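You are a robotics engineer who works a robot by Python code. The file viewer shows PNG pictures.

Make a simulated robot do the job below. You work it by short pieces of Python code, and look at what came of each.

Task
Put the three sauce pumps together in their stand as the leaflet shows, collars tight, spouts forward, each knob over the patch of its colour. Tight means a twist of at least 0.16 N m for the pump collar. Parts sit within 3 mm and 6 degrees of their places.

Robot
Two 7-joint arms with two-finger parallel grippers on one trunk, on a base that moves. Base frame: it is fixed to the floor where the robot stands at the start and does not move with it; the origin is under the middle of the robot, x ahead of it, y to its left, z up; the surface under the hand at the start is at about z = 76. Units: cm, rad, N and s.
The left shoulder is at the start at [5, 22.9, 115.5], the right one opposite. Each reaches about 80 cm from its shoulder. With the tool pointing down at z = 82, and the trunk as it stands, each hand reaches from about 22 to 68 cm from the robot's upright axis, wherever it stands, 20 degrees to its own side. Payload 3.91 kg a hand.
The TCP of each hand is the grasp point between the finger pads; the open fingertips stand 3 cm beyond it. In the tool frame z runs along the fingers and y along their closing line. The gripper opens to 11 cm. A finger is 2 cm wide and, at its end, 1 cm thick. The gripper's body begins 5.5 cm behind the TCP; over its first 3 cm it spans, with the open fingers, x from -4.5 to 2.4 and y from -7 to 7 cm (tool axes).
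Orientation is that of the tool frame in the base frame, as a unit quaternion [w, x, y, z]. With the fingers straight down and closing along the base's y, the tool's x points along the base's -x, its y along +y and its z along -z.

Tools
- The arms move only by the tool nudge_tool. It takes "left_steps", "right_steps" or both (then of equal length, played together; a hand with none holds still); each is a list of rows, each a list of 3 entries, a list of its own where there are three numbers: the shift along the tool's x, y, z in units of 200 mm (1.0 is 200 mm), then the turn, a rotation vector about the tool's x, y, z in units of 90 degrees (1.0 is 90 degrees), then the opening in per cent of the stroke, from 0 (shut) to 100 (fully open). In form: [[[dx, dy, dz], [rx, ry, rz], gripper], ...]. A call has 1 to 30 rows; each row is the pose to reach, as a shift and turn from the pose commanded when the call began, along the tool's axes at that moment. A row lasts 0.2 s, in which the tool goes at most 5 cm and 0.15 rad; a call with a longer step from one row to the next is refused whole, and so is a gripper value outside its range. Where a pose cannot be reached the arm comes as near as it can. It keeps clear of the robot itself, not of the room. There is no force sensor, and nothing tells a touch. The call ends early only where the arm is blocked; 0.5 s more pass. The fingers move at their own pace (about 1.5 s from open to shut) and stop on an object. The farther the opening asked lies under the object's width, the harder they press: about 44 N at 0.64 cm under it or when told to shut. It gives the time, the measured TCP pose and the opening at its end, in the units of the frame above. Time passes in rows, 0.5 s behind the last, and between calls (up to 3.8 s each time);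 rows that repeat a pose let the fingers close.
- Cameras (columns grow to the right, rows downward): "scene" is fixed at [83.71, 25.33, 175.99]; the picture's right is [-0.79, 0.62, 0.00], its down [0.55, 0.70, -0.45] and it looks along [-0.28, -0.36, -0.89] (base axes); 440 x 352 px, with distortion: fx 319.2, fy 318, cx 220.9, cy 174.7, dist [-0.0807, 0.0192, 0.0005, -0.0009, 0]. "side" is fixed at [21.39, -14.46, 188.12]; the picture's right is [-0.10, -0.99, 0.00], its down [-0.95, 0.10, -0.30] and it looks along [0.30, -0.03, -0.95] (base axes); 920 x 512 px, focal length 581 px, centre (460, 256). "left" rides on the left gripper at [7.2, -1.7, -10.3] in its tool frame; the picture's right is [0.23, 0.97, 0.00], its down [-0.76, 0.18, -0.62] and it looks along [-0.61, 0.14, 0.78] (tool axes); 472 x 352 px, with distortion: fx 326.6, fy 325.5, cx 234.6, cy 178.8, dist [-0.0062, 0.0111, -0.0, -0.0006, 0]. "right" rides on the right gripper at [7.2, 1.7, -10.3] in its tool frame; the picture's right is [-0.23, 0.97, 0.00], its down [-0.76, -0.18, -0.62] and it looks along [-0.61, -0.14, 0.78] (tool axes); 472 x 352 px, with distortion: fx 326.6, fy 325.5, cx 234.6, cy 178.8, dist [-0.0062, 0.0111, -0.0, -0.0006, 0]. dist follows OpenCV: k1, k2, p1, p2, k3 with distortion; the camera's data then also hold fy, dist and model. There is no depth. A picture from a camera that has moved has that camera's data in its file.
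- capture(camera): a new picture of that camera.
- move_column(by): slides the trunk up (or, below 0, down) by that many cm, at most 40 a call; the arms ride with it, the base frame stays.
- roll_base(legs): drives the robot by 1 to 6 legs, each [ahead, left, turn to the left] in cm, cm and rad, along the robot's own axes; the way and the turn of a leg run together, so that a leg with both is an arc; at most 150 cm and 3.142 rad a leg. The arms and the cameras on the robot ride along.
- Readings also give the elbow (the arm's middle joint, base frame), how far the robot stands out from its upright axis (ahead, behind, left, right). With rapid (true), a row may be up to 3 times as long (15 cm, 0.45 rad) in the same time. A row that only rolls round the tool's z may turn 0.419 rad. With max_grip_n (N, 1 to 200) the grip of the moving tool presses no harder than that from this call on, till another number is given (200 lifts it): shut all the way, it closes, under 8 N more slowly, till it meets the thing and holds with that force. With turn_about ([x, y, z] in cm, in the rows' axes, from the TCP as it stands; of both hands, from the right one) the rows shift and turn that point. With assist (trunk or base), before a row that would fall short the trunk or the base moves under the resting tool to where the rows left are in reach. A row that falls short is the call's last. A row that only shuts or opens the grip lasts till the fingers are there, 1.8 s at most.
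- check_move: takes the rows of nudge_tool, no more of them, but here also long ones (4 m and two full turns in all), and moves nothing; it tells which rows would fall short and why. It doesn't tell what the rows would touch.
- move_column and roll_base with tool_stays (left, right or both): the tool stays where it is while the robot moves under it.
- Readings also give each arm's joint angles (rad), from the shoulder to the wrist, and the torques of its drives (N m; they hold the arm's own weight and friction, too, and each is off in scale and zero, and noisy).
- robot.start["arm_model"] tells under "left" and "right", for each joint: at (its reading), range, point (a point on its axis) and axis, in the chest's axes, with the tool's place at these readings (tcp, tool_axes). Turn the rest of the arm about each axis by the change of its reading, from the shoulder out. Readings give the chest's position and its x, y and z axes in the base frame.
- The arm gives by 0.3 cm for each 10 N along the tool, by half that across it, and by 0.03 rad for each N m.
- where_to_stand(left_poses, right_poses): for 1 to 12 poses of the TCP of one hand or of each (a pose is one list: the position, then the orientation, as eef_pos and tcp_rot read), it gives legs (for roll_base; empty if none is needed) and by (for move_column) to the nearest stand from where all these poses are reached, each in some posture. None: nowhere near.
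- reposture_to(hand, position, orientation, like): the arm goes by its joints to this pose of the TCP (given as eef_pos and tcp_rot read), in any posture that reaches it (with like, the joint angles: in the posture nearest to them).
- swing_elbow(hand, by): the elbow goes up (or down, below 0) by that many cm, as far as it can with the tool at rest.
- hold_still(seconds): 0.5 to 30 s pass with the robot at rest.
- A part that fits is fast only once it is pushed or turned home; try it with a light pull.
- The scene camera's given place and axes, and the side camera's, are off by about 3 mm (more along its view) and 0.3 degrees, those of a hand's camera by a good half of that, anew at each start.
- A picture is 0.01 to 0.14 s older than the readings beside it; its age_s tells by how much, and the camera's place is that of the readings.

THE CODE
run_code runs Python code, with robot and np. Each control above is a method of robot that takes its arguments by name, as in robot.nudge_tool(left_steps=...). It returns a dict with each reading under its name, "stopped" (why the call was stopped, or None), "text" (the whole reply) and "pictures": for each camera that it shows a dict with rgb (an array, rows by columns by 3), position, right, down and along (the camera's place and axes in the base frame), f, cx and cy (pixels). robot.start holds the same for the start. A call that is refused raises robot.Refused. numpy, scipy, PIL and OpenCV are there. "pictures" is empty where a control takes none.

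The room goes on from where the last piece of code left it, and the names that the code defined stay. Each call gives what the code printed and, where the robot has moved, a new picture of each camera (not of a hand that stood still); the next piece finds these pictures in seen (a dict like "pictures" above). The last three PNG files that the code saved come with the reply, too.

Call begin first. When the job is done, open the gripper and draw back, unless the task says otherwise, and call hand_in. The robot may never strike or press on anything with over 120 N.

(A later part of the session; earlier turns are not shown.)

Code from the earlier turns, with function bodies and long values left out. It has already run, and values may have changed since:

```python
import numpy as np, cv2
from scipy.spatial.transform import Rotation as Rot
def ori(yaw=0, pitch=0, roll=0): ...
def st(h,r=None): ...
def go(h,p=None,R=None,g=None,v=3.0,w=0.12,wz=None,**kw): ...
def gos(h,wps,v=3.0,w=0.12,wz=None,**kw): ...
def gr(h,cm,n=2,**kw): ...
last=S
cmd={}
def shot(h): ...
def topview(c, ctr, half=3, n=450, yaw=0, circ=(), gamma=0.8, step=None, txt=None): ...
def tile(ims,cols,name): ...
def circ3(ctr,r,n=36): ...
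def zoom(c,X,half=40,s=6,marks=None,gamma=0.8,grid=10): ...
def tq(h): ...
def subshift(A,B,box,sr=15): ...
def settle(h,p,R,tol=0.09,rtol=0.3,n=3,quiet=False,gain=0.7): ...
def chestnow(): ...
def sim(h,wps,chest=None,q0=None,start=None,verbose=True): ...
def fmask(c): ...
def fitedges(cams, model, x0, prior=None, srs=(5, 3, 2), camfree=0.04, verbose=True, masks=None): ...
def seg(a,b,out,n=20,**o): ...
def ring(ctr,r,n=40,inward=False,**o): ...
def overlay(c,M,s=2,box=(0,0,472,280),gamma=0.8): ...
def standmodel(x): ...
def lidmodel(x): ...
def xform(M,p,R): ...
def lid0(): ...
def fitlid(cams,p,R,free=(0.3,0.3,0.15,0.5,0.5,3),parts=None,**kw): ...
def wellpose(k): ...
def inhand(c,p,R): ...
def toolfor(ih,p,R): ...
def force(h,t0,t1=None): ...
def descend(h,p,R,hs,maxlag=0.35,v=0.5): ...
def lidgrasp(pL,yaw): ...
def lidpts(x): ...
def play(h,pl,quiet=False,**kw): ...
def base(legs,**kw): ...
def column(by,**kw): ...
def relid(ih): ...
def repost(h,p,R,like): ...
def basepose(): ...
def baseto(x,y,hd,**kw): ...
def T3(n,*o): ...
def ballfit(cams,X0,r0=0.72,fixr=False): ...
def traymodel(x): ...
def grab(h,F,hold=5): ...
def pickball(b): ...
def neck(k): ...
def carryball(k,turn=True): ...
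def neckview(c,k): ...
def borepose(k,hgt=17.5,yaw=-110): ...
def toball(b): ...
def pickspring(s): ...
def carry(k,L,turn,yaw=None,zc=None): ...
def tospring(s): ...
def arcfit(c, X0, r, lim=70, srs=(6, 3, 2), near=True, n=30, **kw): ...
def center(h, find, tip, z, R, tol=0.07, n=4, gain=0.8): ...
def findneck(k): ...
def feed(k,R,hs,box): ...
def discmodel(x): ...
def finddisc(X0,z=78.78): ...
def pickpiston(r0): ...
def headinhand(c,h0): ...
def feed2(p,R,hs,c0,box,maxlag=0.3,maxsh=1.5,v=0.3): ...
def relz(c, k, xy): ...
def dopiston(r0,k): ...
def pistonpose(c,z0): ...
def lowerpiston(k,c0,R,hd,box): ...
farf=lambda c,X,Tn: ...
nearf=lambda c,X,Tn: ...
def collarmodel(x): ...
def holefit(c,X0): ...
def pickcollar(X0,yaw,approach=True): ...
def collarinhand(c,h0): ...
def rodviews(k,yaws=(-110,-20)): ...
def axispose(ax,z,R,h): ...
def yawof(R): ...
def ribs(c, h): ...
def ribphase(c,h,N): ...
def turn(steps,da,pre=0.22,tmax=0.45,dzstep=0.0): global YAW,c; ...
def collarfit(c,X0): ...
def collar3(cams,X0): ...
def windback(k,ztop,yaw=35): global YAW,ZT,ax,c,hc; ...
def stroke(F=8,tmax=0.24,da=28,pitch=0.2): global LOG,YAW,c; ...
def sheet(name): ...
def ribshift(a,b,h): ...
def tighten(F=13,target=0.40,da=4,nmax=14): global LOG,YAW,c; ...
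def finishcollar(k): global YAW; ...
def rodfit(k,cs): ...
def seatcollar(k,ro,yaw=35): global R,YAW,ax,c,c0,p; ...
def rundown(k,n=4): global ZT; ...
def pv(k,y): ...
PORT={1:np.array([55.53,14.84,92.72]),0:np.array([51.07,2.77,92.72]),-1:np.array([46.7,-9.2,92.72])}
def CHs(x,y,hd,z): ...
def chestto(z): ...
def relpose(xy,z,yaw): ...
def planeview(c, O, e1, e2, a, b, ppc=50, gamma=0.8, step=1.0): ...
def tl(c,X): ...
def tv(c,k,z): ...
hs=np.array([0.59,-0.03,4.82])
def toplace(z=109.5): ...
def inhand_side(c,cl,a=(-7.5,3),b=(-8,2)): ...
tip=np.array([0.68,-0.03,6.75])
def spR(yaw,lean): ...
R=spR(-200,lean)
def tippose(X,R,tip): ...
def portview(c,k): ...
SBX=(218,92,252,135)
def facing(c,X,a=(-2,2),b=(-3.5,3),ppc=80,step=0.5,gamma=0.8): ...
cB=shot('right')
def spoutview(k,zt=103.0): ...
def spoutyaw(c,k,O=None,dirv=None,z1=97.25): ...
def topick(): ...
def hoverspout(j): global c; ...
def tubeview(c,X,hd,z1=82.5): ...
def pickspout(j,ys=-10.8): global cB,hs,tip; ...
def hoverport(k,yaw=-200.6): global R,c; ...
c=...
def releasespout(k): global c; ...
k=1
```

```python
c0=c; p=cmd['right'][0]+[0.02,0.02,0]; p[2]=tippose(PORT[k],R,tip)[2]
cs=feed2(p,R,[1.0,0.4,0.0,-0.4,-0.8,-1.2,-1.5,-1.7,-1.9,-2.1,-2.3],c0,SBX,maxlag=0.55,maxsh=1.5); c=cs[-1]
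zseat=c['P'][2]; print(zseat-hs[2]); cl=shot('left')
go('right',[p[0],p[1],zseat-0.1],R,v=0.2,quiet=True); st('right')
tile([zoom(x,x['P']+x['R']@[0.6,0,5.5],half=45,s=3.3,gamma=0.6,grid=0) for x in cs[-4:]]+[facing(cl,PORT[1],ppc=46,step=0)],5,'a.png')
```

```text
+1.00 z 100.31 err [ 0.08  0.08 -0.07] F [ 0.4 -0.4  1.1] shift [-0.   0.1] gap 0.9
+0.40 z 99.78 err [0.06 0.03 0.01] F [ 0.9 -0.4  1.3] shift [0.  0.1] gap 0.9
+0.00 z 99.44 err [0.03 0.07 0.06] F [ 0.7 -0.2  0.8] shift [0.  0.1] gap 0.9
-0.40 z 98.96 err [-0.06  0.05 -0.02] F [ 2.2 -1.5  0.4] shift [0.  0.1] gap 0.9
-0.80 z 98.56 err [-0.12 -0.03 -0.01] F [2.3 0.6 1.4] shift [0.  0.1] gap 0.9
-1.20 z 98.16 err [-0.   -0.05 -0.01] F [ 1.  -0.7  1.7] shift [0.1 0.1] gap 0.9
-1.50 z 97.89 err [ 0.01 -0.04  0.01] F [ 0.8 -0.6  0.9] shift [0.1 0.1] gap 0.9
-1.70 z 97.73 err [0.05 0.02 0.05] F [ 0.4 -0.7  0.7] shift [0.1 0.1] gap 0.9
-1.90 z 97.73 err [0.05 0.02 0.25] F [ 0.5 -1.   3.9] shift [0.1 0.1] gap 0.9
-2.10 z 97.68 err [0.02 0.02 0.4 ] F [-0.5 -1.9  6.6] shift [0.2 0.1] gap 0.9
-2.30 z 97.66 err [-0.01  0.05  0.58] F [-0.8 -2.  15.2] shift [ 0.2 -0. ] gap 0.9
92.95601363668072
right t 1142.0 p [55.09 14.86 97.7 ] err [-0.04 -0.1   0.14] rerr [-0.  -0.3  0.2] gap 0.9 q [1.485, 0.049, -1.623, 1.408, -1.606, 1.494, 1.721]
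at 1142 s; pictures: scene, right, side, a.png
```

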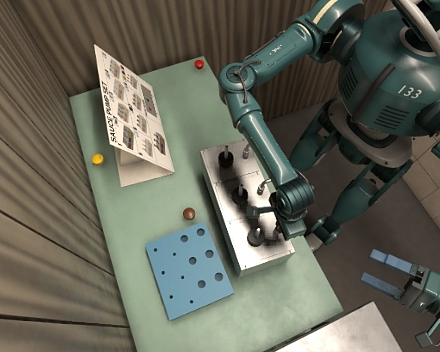

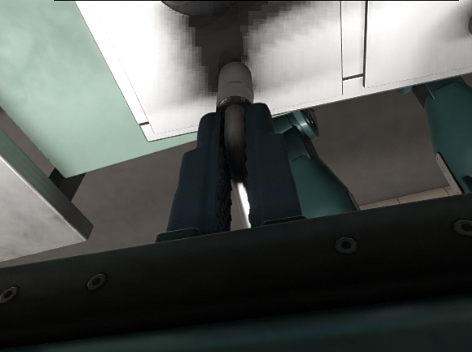

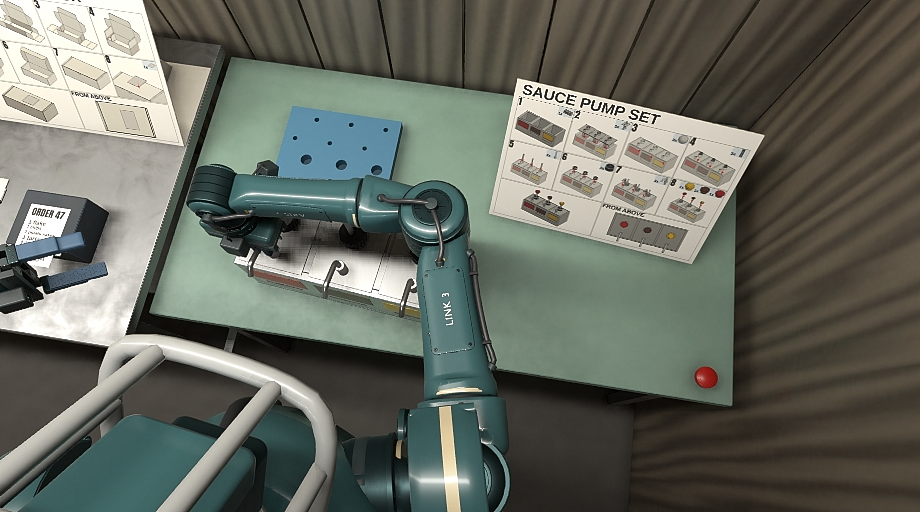

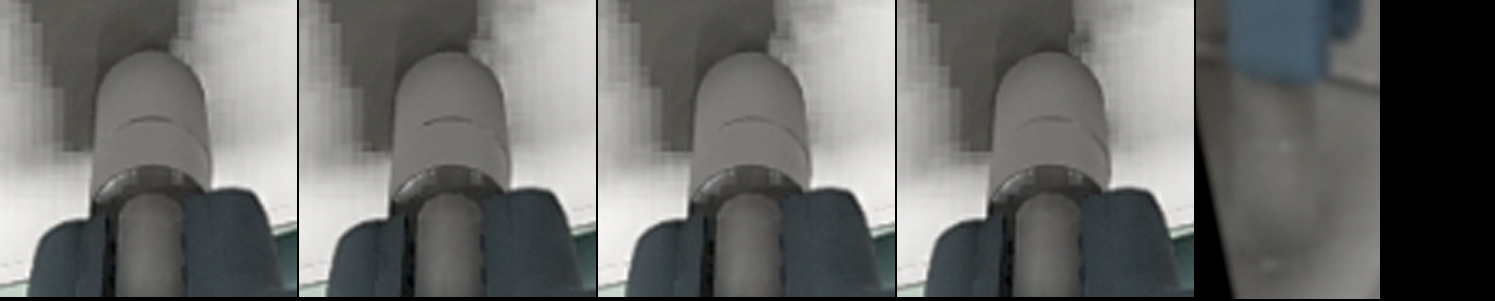

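```python
releasespout(1)
KB=np.array([69.64,-8.8,78.3])
go('right',[cmd['right'][0][0],cmd['right'][0][1],107],None,v=2,quiet=True)
wps=[(np.array([66,-4,107.]),ori(-110)),(KB+[0,0,24],ori(-110)),(KB+[0,0,10],ori(-110)),(KB+[0,0,2],ori(-110))]
sim('right',wps,chest=CHs(12,8,0,116))
```

```text
[-0.08 -0.62  0.47]
q [ 1.68  0.41 -1.42  1.29 -1.53  1.78 -0.33] worst 0.01 elbow [ 46.  -25.5 119.5] wrist [ 66.  -4. 126.]
q [ 1.61  0.45 -1.46  1.16 -1.59  1.7  -0.51] worst 0.0 elbow [ 45.7 -26.6 117.4] wrist [ 69.6  -8.8 121.3]
q [ 1.39  0.44 -1.54  1.13 -1.7   1.46 -0.53] worst 0.0 elbow [ 45.4 -26.3 110.9] wrist [ 69.6  -8.8 107.3]
q [ 1.27  0.38 -1.58  0.99 -1.75  1.32 -0.58] worst 0.0 elbow [ 45.2 -24.5 107.1] wrist [69.6 -8.8 99.3]
at 1150 s; pictures: scene, right, side, a.png
```

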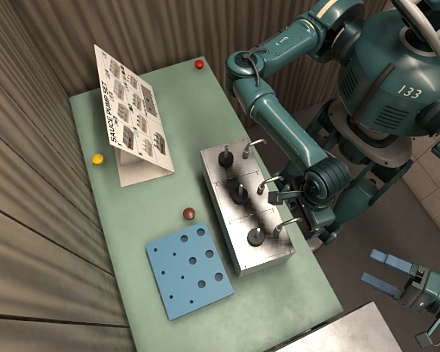

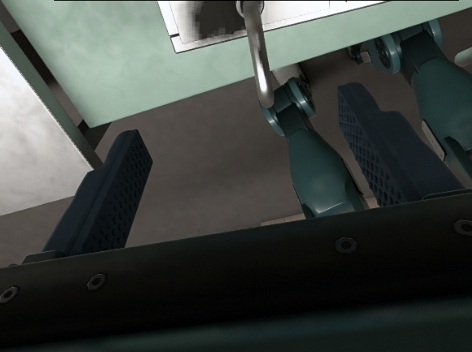

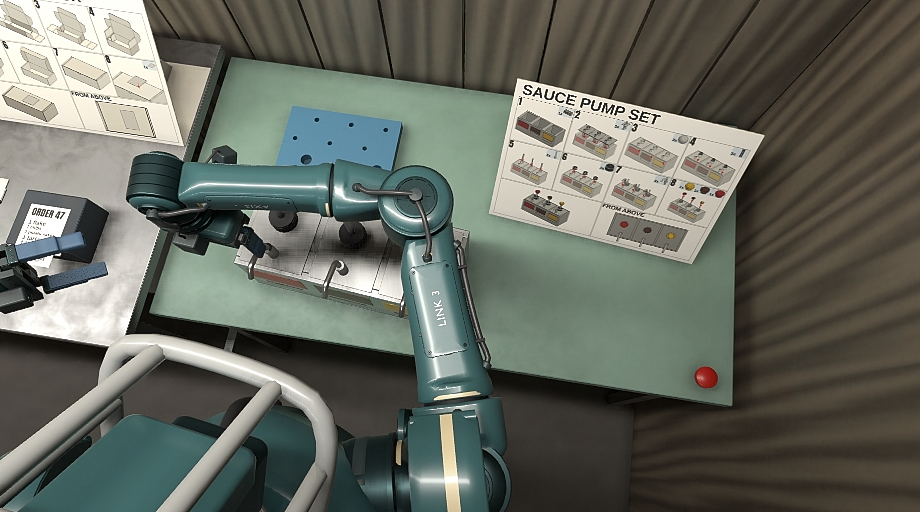

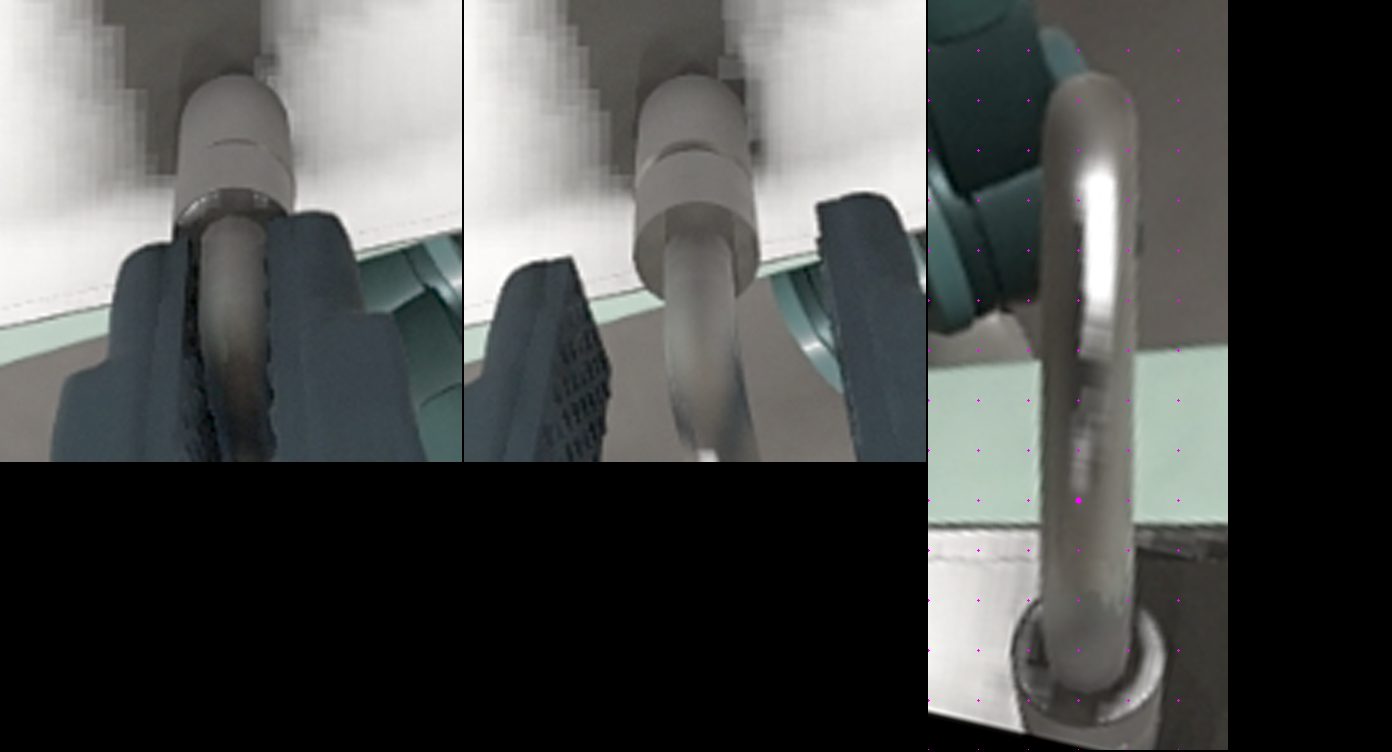

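```python
gos('right',[(np.array([60,5,107.]),ori(-170)),(np.array([71,-9,106.]),ori(-150))],v=3,w=0.14); chestto(117)
KV=[]
for y,pp in ((-150,KB+[1.5,-0.5,17]),(-200,KB+[1.5,-0.5,14]),(-110,KB+[3.0,-2,14])):
    go('right',pp,ori(y),v=2.5,w=0.14,quiet=True); KV.append(shot('right'))
st('right')
tile([topview(c_,[KB[0],KB[1],78.55],half=7,n=560,yaw=-15.4,circ=(2,),step=1) for c_ in KV],3,'a.png')
tile([facing(c_,KB,a=(-3,3),b=(-4,4),ppc=70) for c_ in KV],3,'b.png')
```

```text
right t 1152.3 p [ 71.36  -8.91 105.92] err [ 0.36  0.09 -0.08] rerr [-0.1 -0.1  0.3] gap 8.98 q [1.609, 0.412, -1.525, 1.052, -1.574, 1.639, 0.117] 
column [11.85, 8.09, 117.12] None
right t 1158.9 p [ 72.6  -10.9   92.22] err [-0.04 -0.1  -0.08] rerr [0.2 0.5 0.2] gap 8.98 q [1.463, 0.393, -1.567, 0.934, -1.623, 1.484, -0.681]
at 1159 s; pictures: scene, right, left, side, a.png, b.png
```

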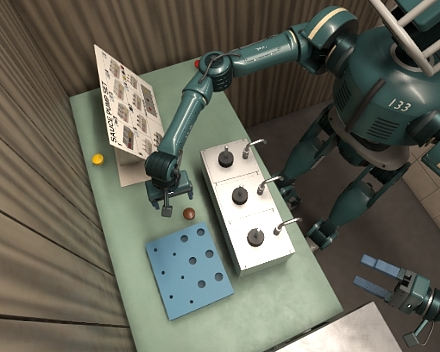

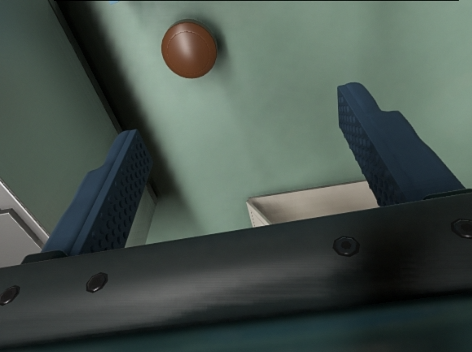

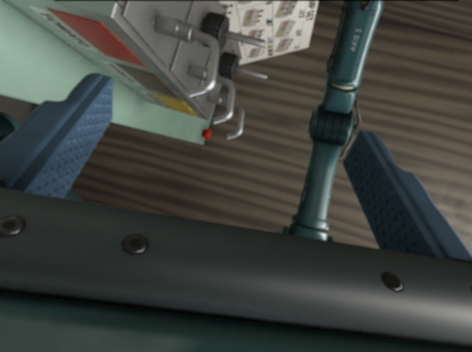

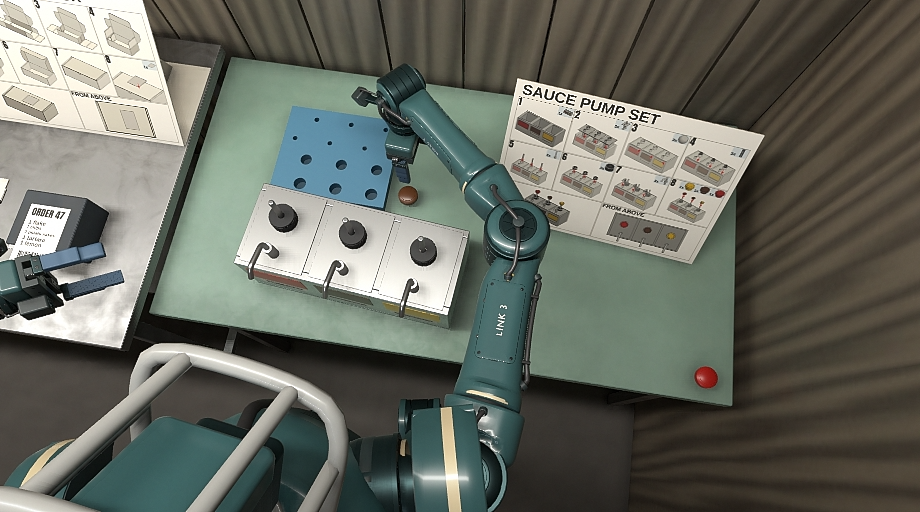

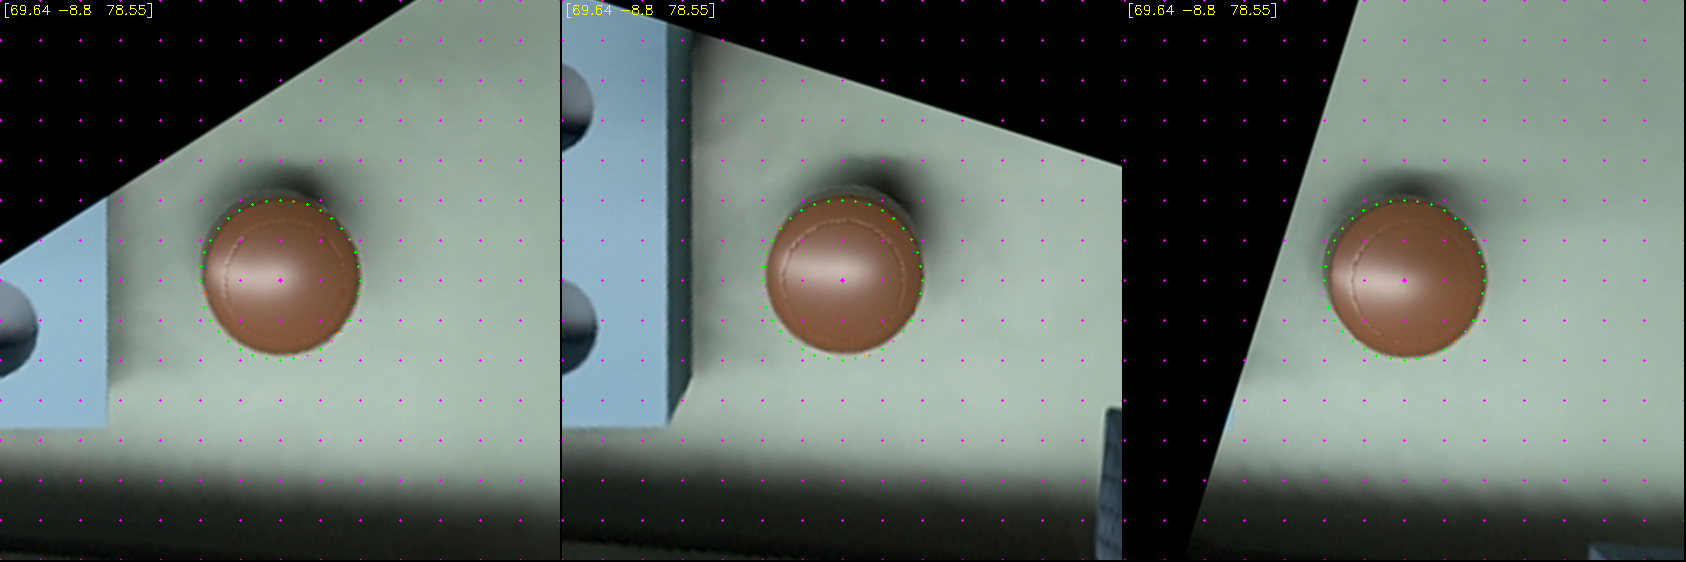

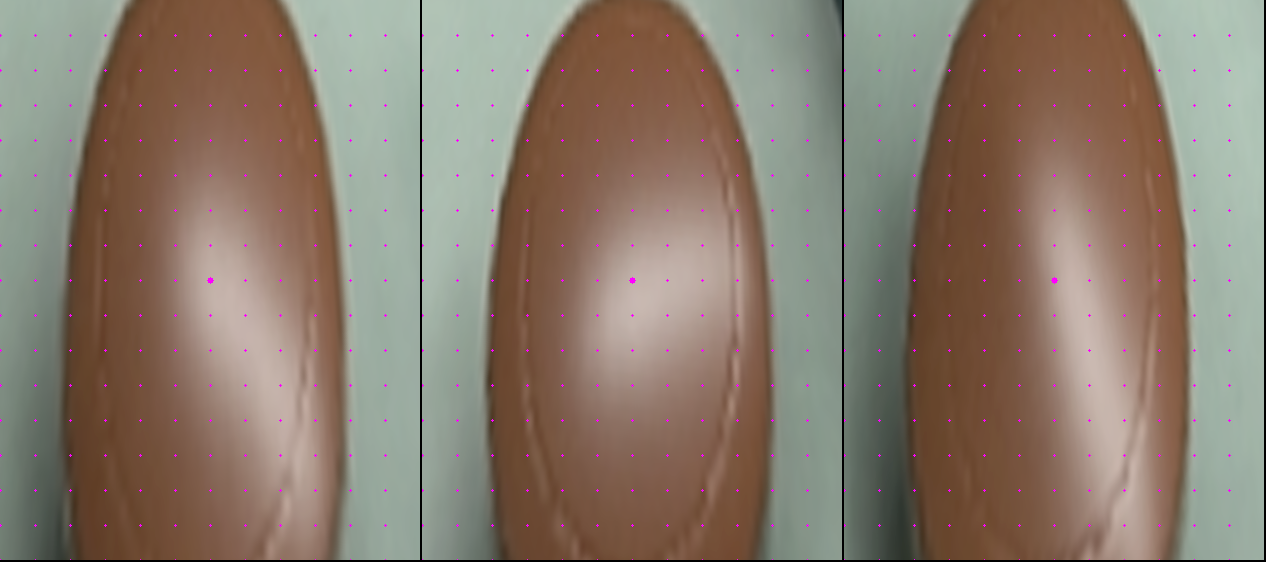

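```python
def kmask(c,col):
    r,g,b=[c['rgb'][...,i].astype(float)+8 for i in range(3)]
    return np.log(r/g) if col!='yellow' else np.log((r+g)/2/b)
def kchan(c,col):
    m=kmask(c,col); cc=dict(c); cc['rgb']=np.repeat(np.clip(128+m*200,0,255).astype(np.uint8)[...,None],3,2); return cc
def sdir(cam,X0,X,Tn):
    d=cam['position']-X0; d[2]=0; d/=np.linalg.norm(d); return ((Tn-X)/0.05)@d
M=lambda x:[ring(x[:3],x[3],n=60,only=lambda cam,X,Tn:sdir(cam,KB,X,Tn)<0.45)]
x,cs=fitedges(KV,M,[69.7,-8.87,78.3,2.0],srs=(5,3,2))
tile([zoom(c_,x[:3],half=45,s=6,marks=circ3(x[:3],x[3],24),grid=0,gamma=0.6) for c_ in cs],3,'a.png')
```

```text
fit [69.688 -8.888 78.493  1.985] n [39, 39, 39] med 0.1 shift [[-0.01, -0.01, 0.01], [-0.03, 0.0, 0.01], [0.04, 0.01, -0.02]]
at 1159 s; pictures: a.png
```

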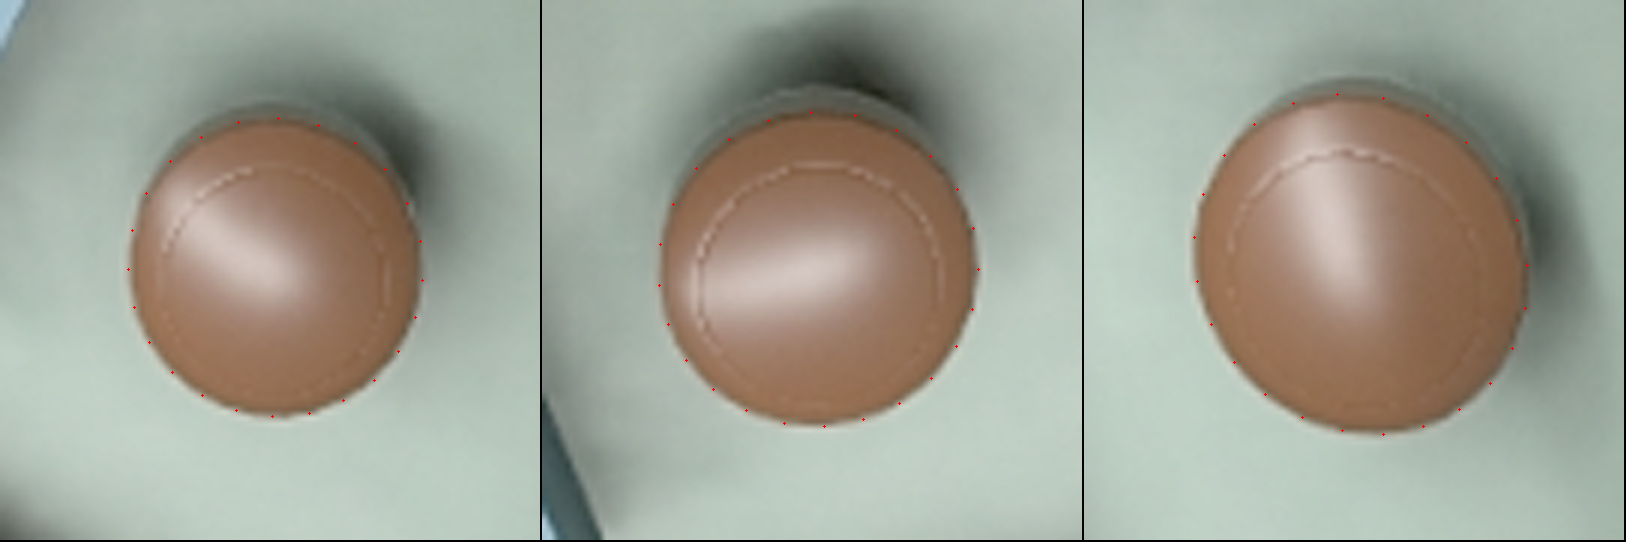

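```python
KB=np.array([69.69,-8.89,78.49])
def rimfit(c,X0):
    X0=np.array(X0,float)
    M=lambda x:[ring([x[0],x[1],X0[2]],1.985,n=80,only=lambda cam,X,Tn:sdir(cam,X0,X,Tn)<0.45)]
    x,cs=fitedges([c],M,X0[:2],camfree=0.0005,verbose=False,srs=(7,4,2)); return np.r_[x,X0[2]],0.1
R=ori(-195.4); wps=[(KB+[0,0,14],R),(KB+[0,0,1.5],R)]; sim('right',wps)
gr('right',5.2,n=5,quiet=True); go('right',KB+[1,0,14],R,v=2.5,w=0.14,quiet=True); go('right',KB+[0,0,5],R,v=1.5,quiet=True); settle('right',KB+[0,0,5],R,n=2)
print(last['right_finger_gap'])
c,X=center('right',lambda c:rimfit(c,KB),[0,0,5],KB[2]+5,R,tol=0.07,n=3); st('right')
tile([zoom(c,KB,half=110,s=3.5,marks=np.vstack([circ3(X,1.985,24)]+[c['P']+c['R']@[x_,y_,4.95] for x_ in(-1,1) for y_ in (-3.6,-2.6,2.6,3.6)]),grid=0)],1,'a.png')
```

```text
q [ 1.45  0.45 -1.55  1.15 -1.65  1.5   0.97] worst 0.0 elbow [ 45.5 -26.6 113.8] wrist [ 69.7  -8.9 111.5]
q [ 1.26  0.36 -1.61  0.95 -1.73  1.28  0.89] worst 0.0 elbow [ 45.2 -23.9 107.9] wrist [69.7 -8.9 99. ]
settle 2 err [0.08 0.02 0.  ] [ 0.02 -0.08 -0.21]
5.24
  centre 0 off [ 0.   -0.05 -0.  ] fit 0.1 rot [-0.   0.1  0.2]
right t 1167.9 p [69.77 -8.89 83.48] err [ 0.08  0.   -0.01] rerr [-0.  -0.1 -0.2] gap 5.24 q [1.307, 0.398, -1.587, 1.026, -1.721, 1.344, 0.92]
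at 1168 s; pictures: scene, right, side, a.png
```

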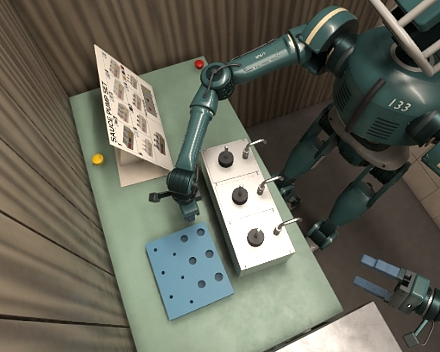

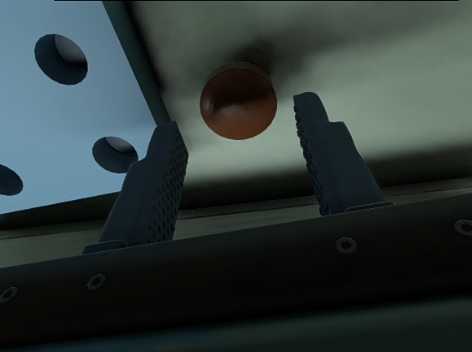

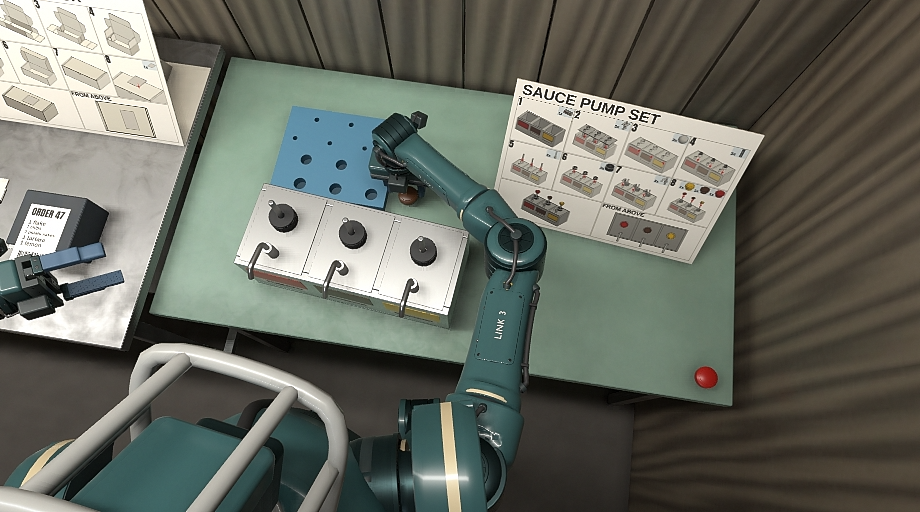

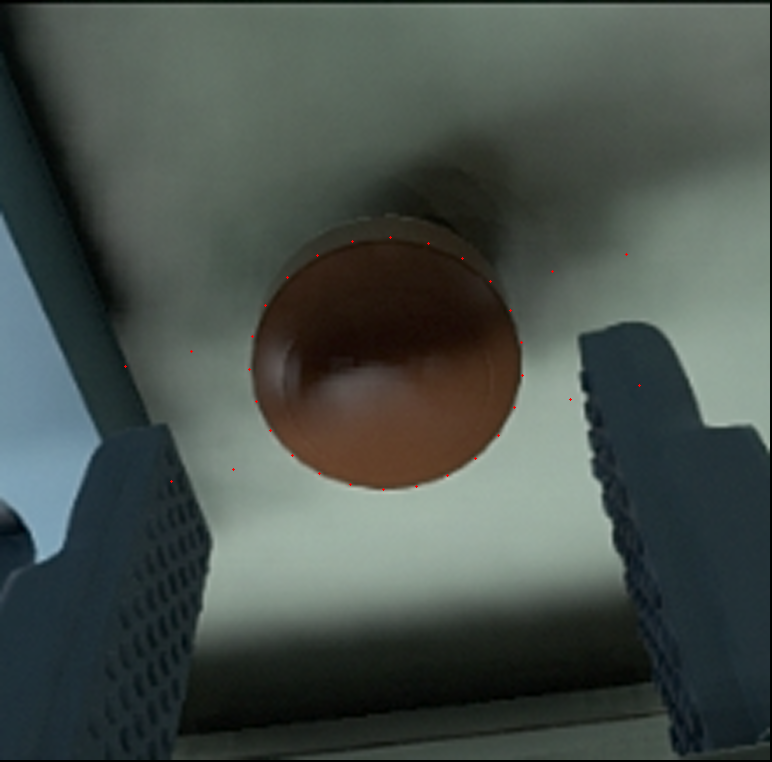

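```python
KBX=(196,88,282,170)
def gripknob(K,R,F=15):
    global cB,hk
    p=cmd['right'][0].copy(); p[2]=K[2]+1.5
    go('right',p+[0,0,1.5],R,v=1,quiet=True); go('right',p,R,v=0.5,quiet=True)
    cA,X=center('right',lambda c:rimfit(c,K),[0,0,1.5],K[2]+1.5,R,tol=0.05,n=3)
    grab('right',F,hold=7); cB=shot('right'); t0=tq('right'); X,q=rimfit(cB,K); hk=tl(cB,X); print('in hand',hk.round(2))
    p=cmd['right'][0].copy(); cs=[]
    for dz in (0.5,1.5):
        go('right',p+[0,0,dz],None,v=0.3,quiet=True); c=shot('right'); cs.append(c); sh=subshift(cB,c,KBX)
        print(dz,(c['P']-cmd['right'][0]).round(2),force('right',t0).round(1),sh.round(2),c['gap'])
        if np.abs(sh).max()>1.5: break
    tile([zoom(x,x['P']+x['R']@[0,0,2],half=65,s=3.5,gamma=0.6,grid=0,marks=circ3(hk,1.985,24)@x['R'].T+x['P']) for x in [cA,cB]+cs],4,'a.png')
gripknob(KB,R)
```

```text
centre 0 off [-0.05 -0.2   0.03] fit 0.1 rot [-0.   0.   0.1]
  centre 1 off [-0.02  0.05 -0.09] fit 0.1 rot [0.  0.1 0.2]
gap 3.88
in hand [-0.04 -0.01  1.61]
0.5 [ 0.11  0.02 -0.15] [ 0.5  0.1 -1.1] [-0.01  0.  ] 3.88
1.5 [ 0.11  0.24 -0.1 ] [ 0.3  0.2 -0.4] [0.11 0.15] 3.88
at 1175 s; pictures: scene, right, side, a.png
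```

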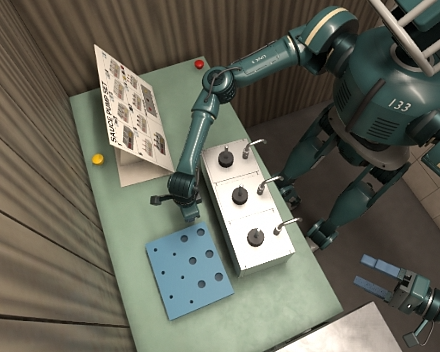

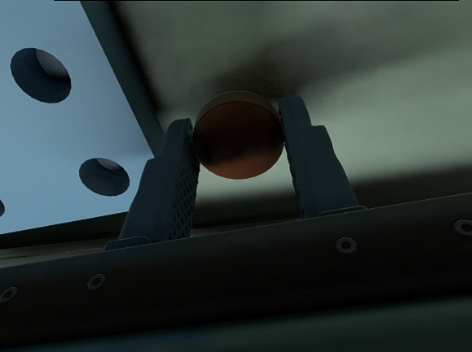

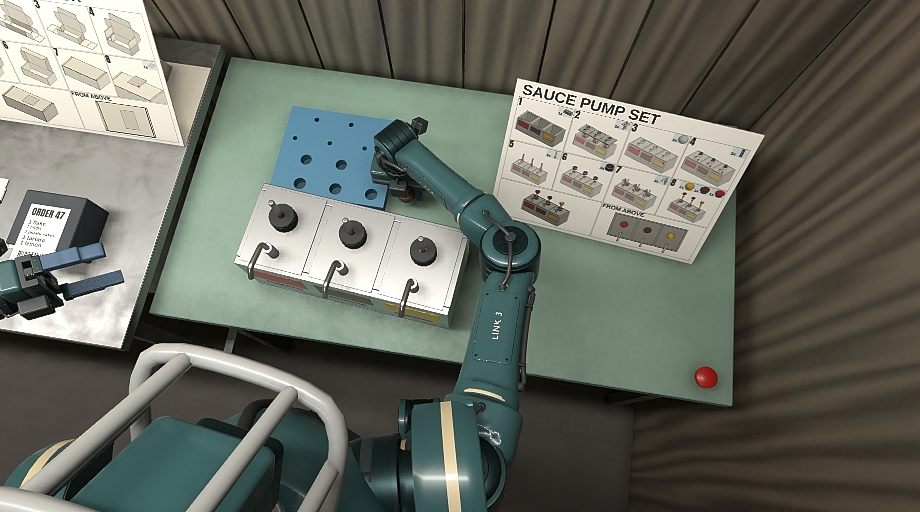

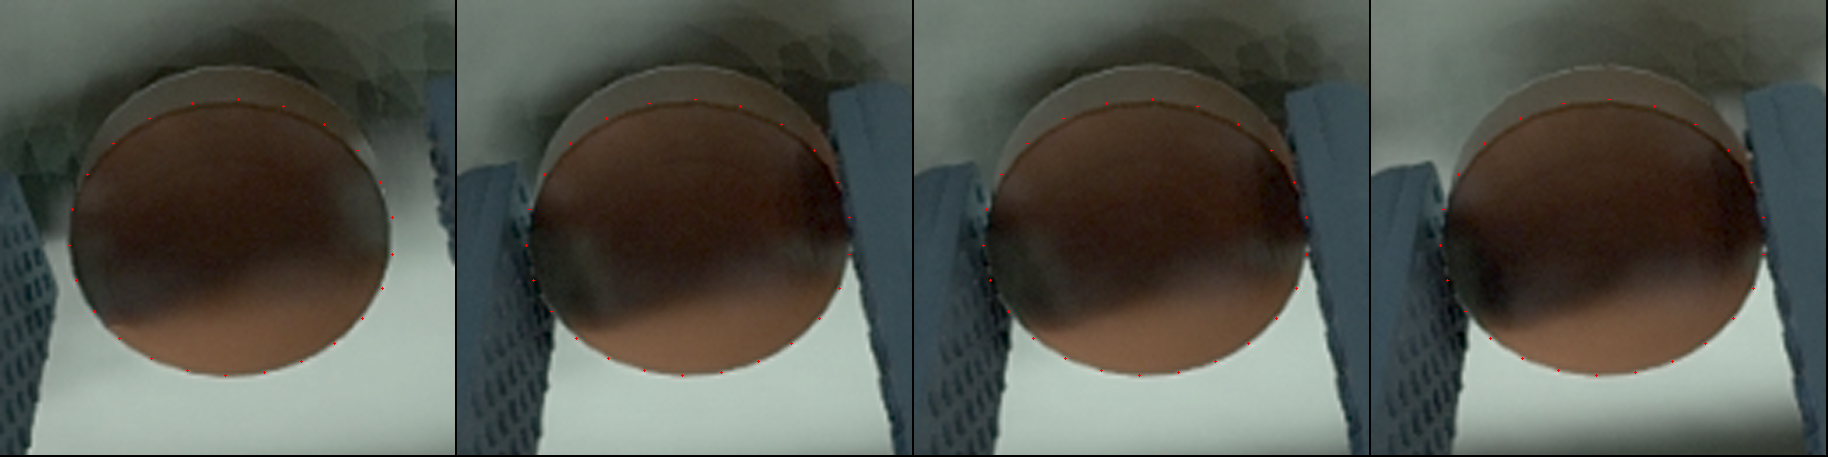

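```python
go('right',[cmd['right'][0][0]+0.5,cmd['right'][0][1],103.5],None,v=2,quiet=True); chestto(121.5)
Rt=Rot.from_rotvec(np.radians(50)*np.array([0.94,-0.2,0])/np.linalg.norm([0.94,-0.2])).as_matrix()@ori(-200)
wps=[(np.array([48,21,110.5]),ori(-200)),(np.array([48,22,112.]),Rt)]
print(Rt[:,2]); sim('right',wps)
go('right',*wps[0],v=3,w=0.12,quiet=True); c=shot('right'); cl=shot('left'); st('right'); print(subshift(cB,c,KBX))
tile([planeview(cl,c['P'],c['R'][:,0],-c['R'][:,2],(-3,3),(-5.5,0.5),ppc=110,step=0.5,gamma=0.7),zoom(c,c['P']+c['R']@[0,0,2],half=65,s=5,gamma=0.6,grid=0,marks=circ3(hk,1.985,24)@c['R'].T+c['P'])],2,'a.png')
```

```text
column [11.97, 8.17, 121.4] None
[ 0.159  0.749 -0.643]
q [ 1.7  -0.13 -1.44  1.47 -1.46  1.7   1.96] worst 0.0 elbow [ 47.2  -8.8 125.5] wrist [ 48.   21.  129.5]
q [ 1.41  0.28 -1.33  2.01 -1.94  1.    2.12] worst 0.02 elbow [ 47.  -21.4 117.1] wrist [ 45.    7.8 124.2]
right t 1181.9 p [ 47.6   21.11 110.55] err [-0.4   0.11  0.05] rerr [-0.2  0.2 -0. ] gap 3.88 q [1.698, -0.136, -1.44, 1.463, -1.456, 1.7, 1.965] 
[-0.513 12.422]
at 1182 s; pictures: scene, right, left, side, a.png
```

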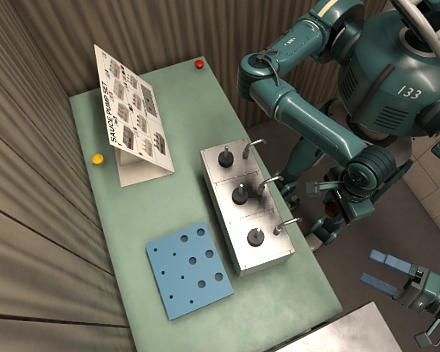

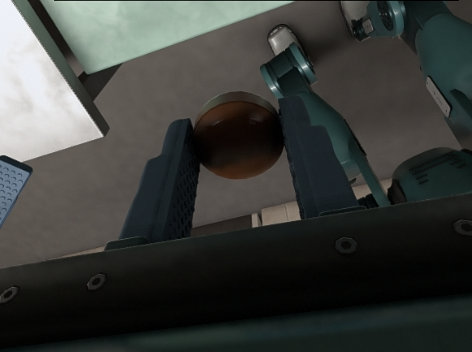

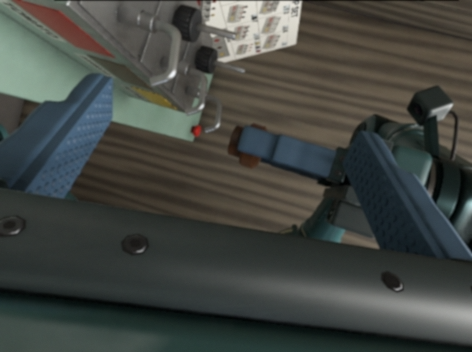

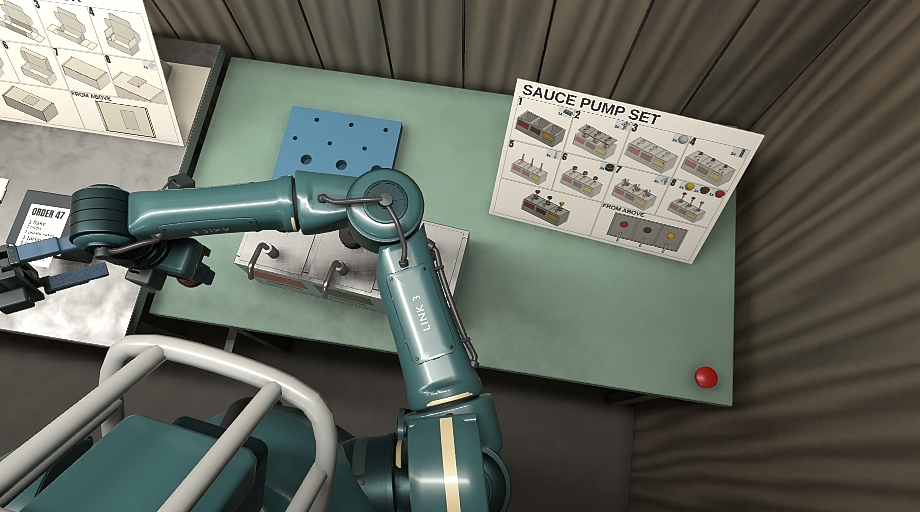

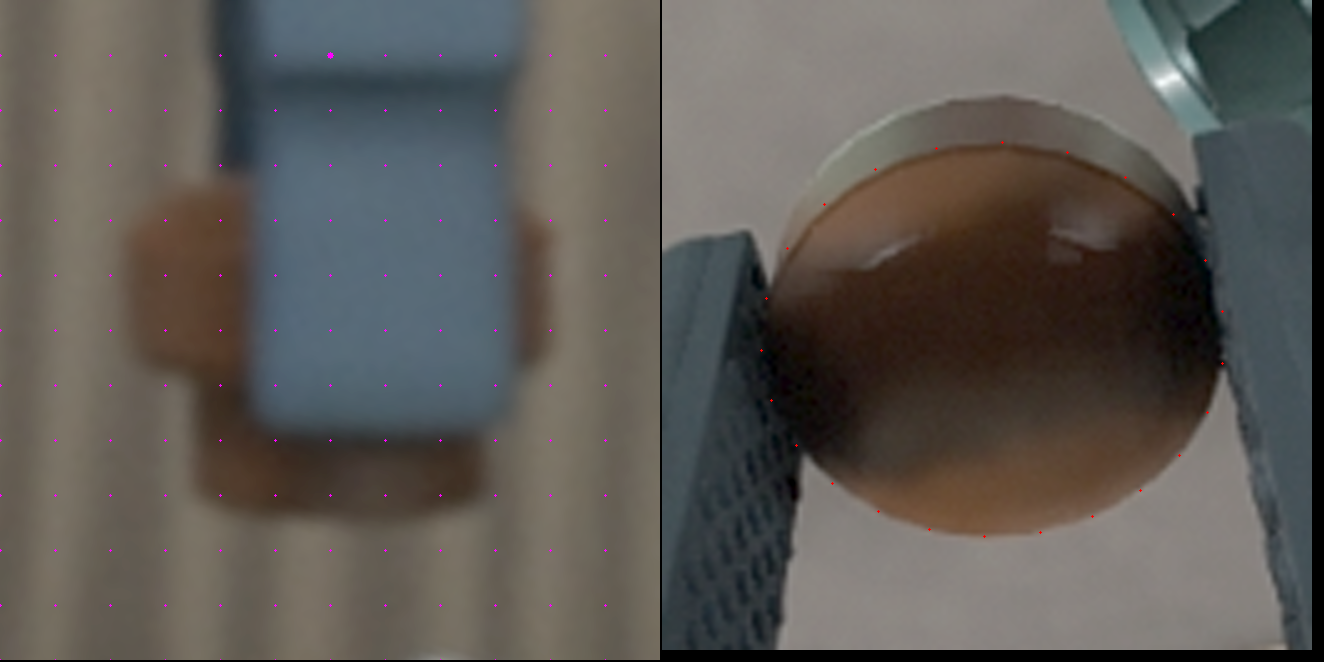

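```python
Rt=Rot.from_rotvec(np.radians(68)*np.array([0.97,-0.2,0])/np.linalg.norm([0.97,-0.2])).as_matrix()@ori(-200)
wps=[(np.array([48,22,111.]),Rt)]; sim('right',wps)
go('right',*wps[0],v=2,w=0.1,quiet=True); c=shot('right'); cl=shot('left'); st('right')
B=c['P']+c['R']@[hk[0],hk[1],4.1]; print(tl(c,cl['position']))
tile([planeview(cl,B,c['R'][:,0],c['R'][:,1],(-2.5,2.5),(-2.5,2.5),ppc=130,step=0.5,gamma=0.5),zoom(c,c['P']+c['R']@[0,0,2],half=65,s=5,gamma=0.6,grid=0,marks=circ3(hk,1.985,24)@c['R'].T+c['P'])],2,'a.png')
```

```text
q [ 1.2   0.38 -1.33  2.1  -2.23  0.69  2.14] worst 0.02 elbow [ 44.6 -24.5 111.1] wrist [ 44.4   4.7 118.1]
right t 1184.8 p [ 47.87  21.95 110.95] err [-0.13 -0.05 -0.05] rerr [-0.1 -0.1  0. ] gap 3.88 q [1.154, 0.375, -1.288, 2.103, -2.231, 0.726, 2.103] 
[ -0.8   -11.236  25.561]
at 1185 s; pictures: scene, right, side, a.png
```

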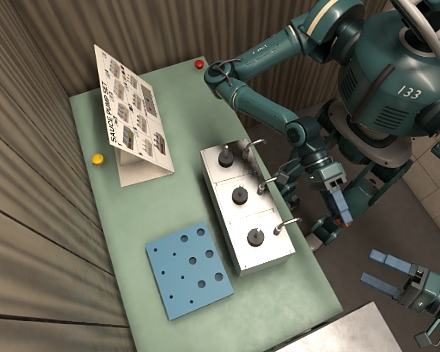

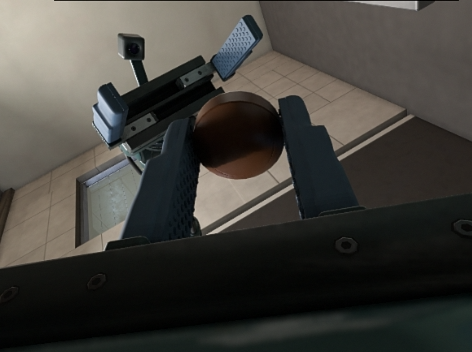

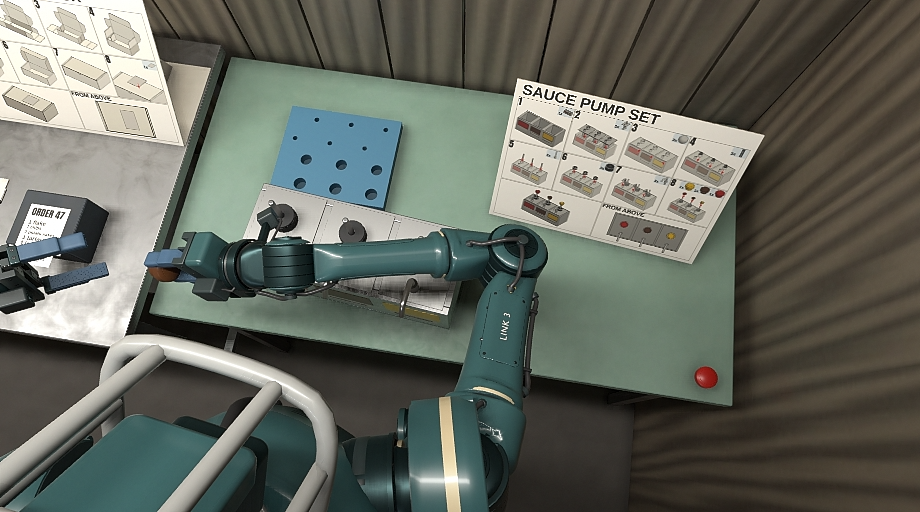

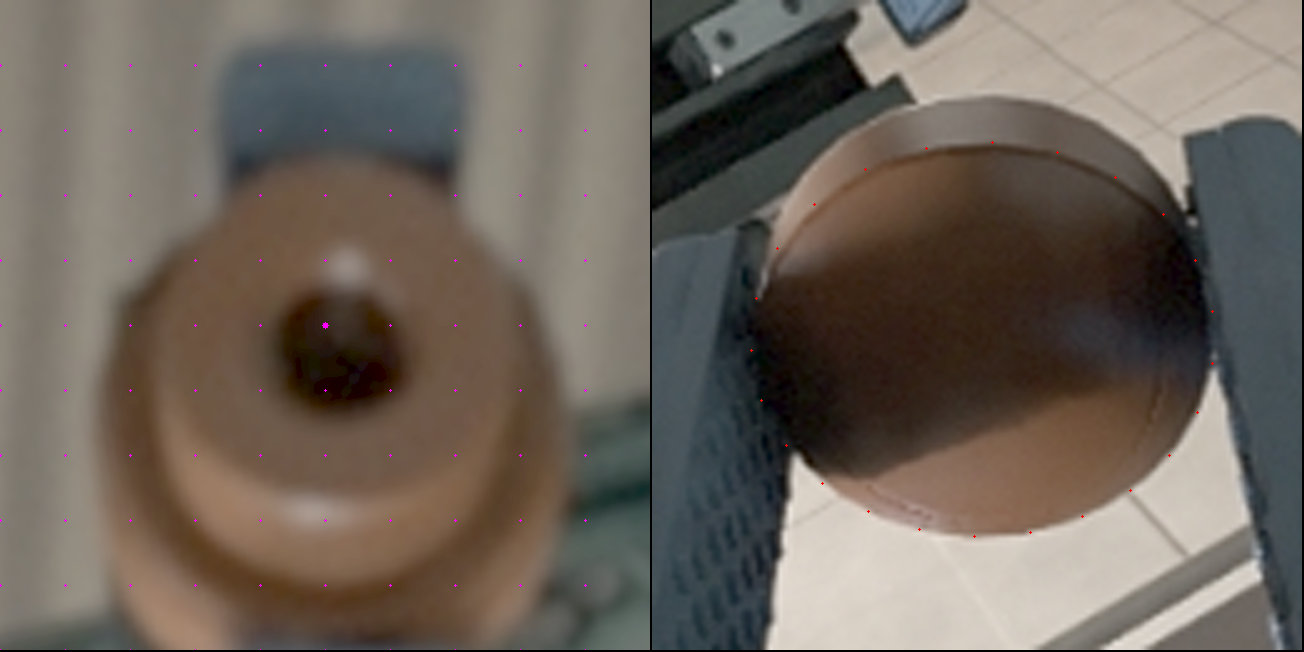

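```python
go('right',[48,20,110.5],ori(-200),v=2,w=0.1,quiet=True)
k=0; RV=rodviews(0,yaws=(-110,-200)); print(neck(0)); tile(rodfit(0,RV),2,'a.png')
```

```text
right t 1193.2 p [ 55.02   1.26 108.21] err [-0.1   0.04 -0.01] rerr [ 0.   0.1 -0.3] gap 3.88 q [1.606, 0.466, -1.429, 1.768, -1.506, 1.719, 1.665] 
[57.004  0.534 92.72 ]
at 1193 s; pictures: scene, right, side, a.png
```

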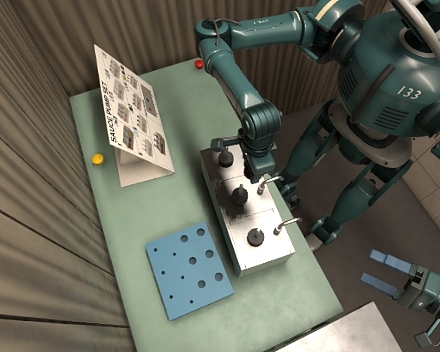

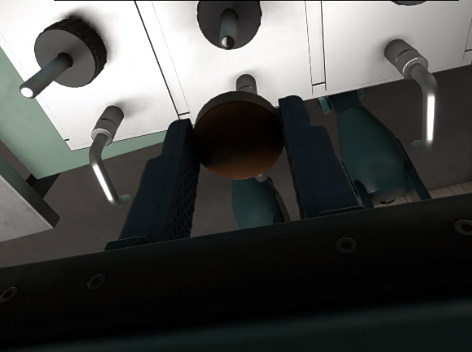

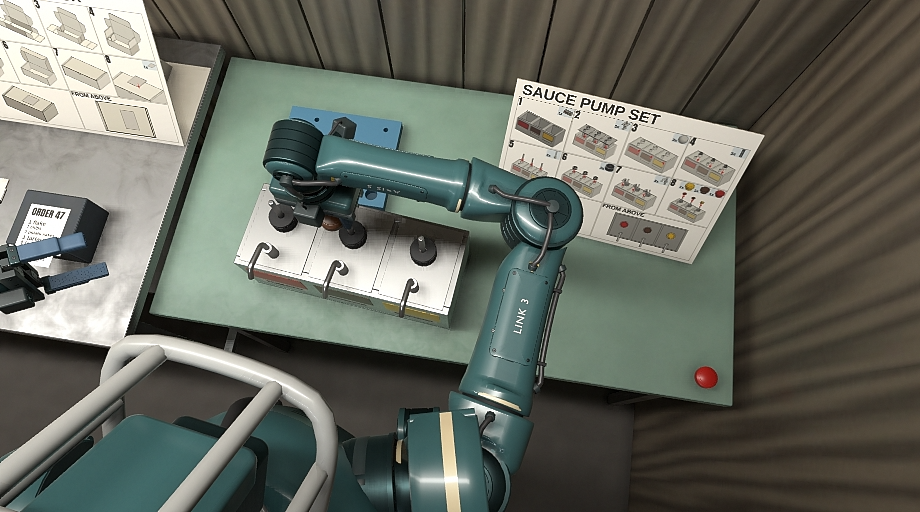

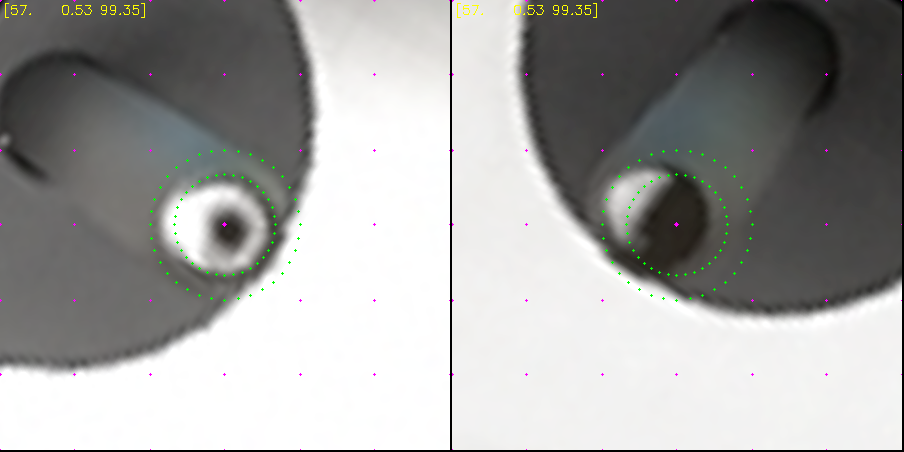

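```python
ROD={0:np.array([57.02,0.61,99.35]),1:np.array([61.47,12.6,99.35]),-1:np.array([52.72,-11.45,99.35])}
def hoverknob(k,yaw=-200,z=107.6,d=(0,0)):
    global c,R
    R=ori(yaw); P_=axispose(ROD[k][:2]+d,z,R,hk); go('right',P_,R,v=2,quiet=True); settle('right',P_,R,n=2); return knobcheck(k)
def knobcheck(k):
    global c
    c=shot('right'); A=c['P']+c['R']@[hk[0],hk[1],hk[2]+2.5]; X,im=collarfit(c,np.array([ROD[k][0],ROD[k][1],93.5])); print('hub',A.round(2),'collar',X.round(2),'off',(X-A)[:2].round(2))
    return [topview(c,[A[0],A[1],99.35],half=1.5,n=450,yaw=0,circ=(0.335,0.5),step=0.5,gamma=0.6),im]
tile(hoverknob(0),2,'a.png')
```

```text
settle 2 err [-0.02  0.05 -0.05] [ 0.07  0.03 -0.04]
hub [ 57.     0.67 103.43] collar [57.11  0.67 93.5 ] off [0.1 0. ]
at 1195 s; pictures: scene, right, side, a.png
```

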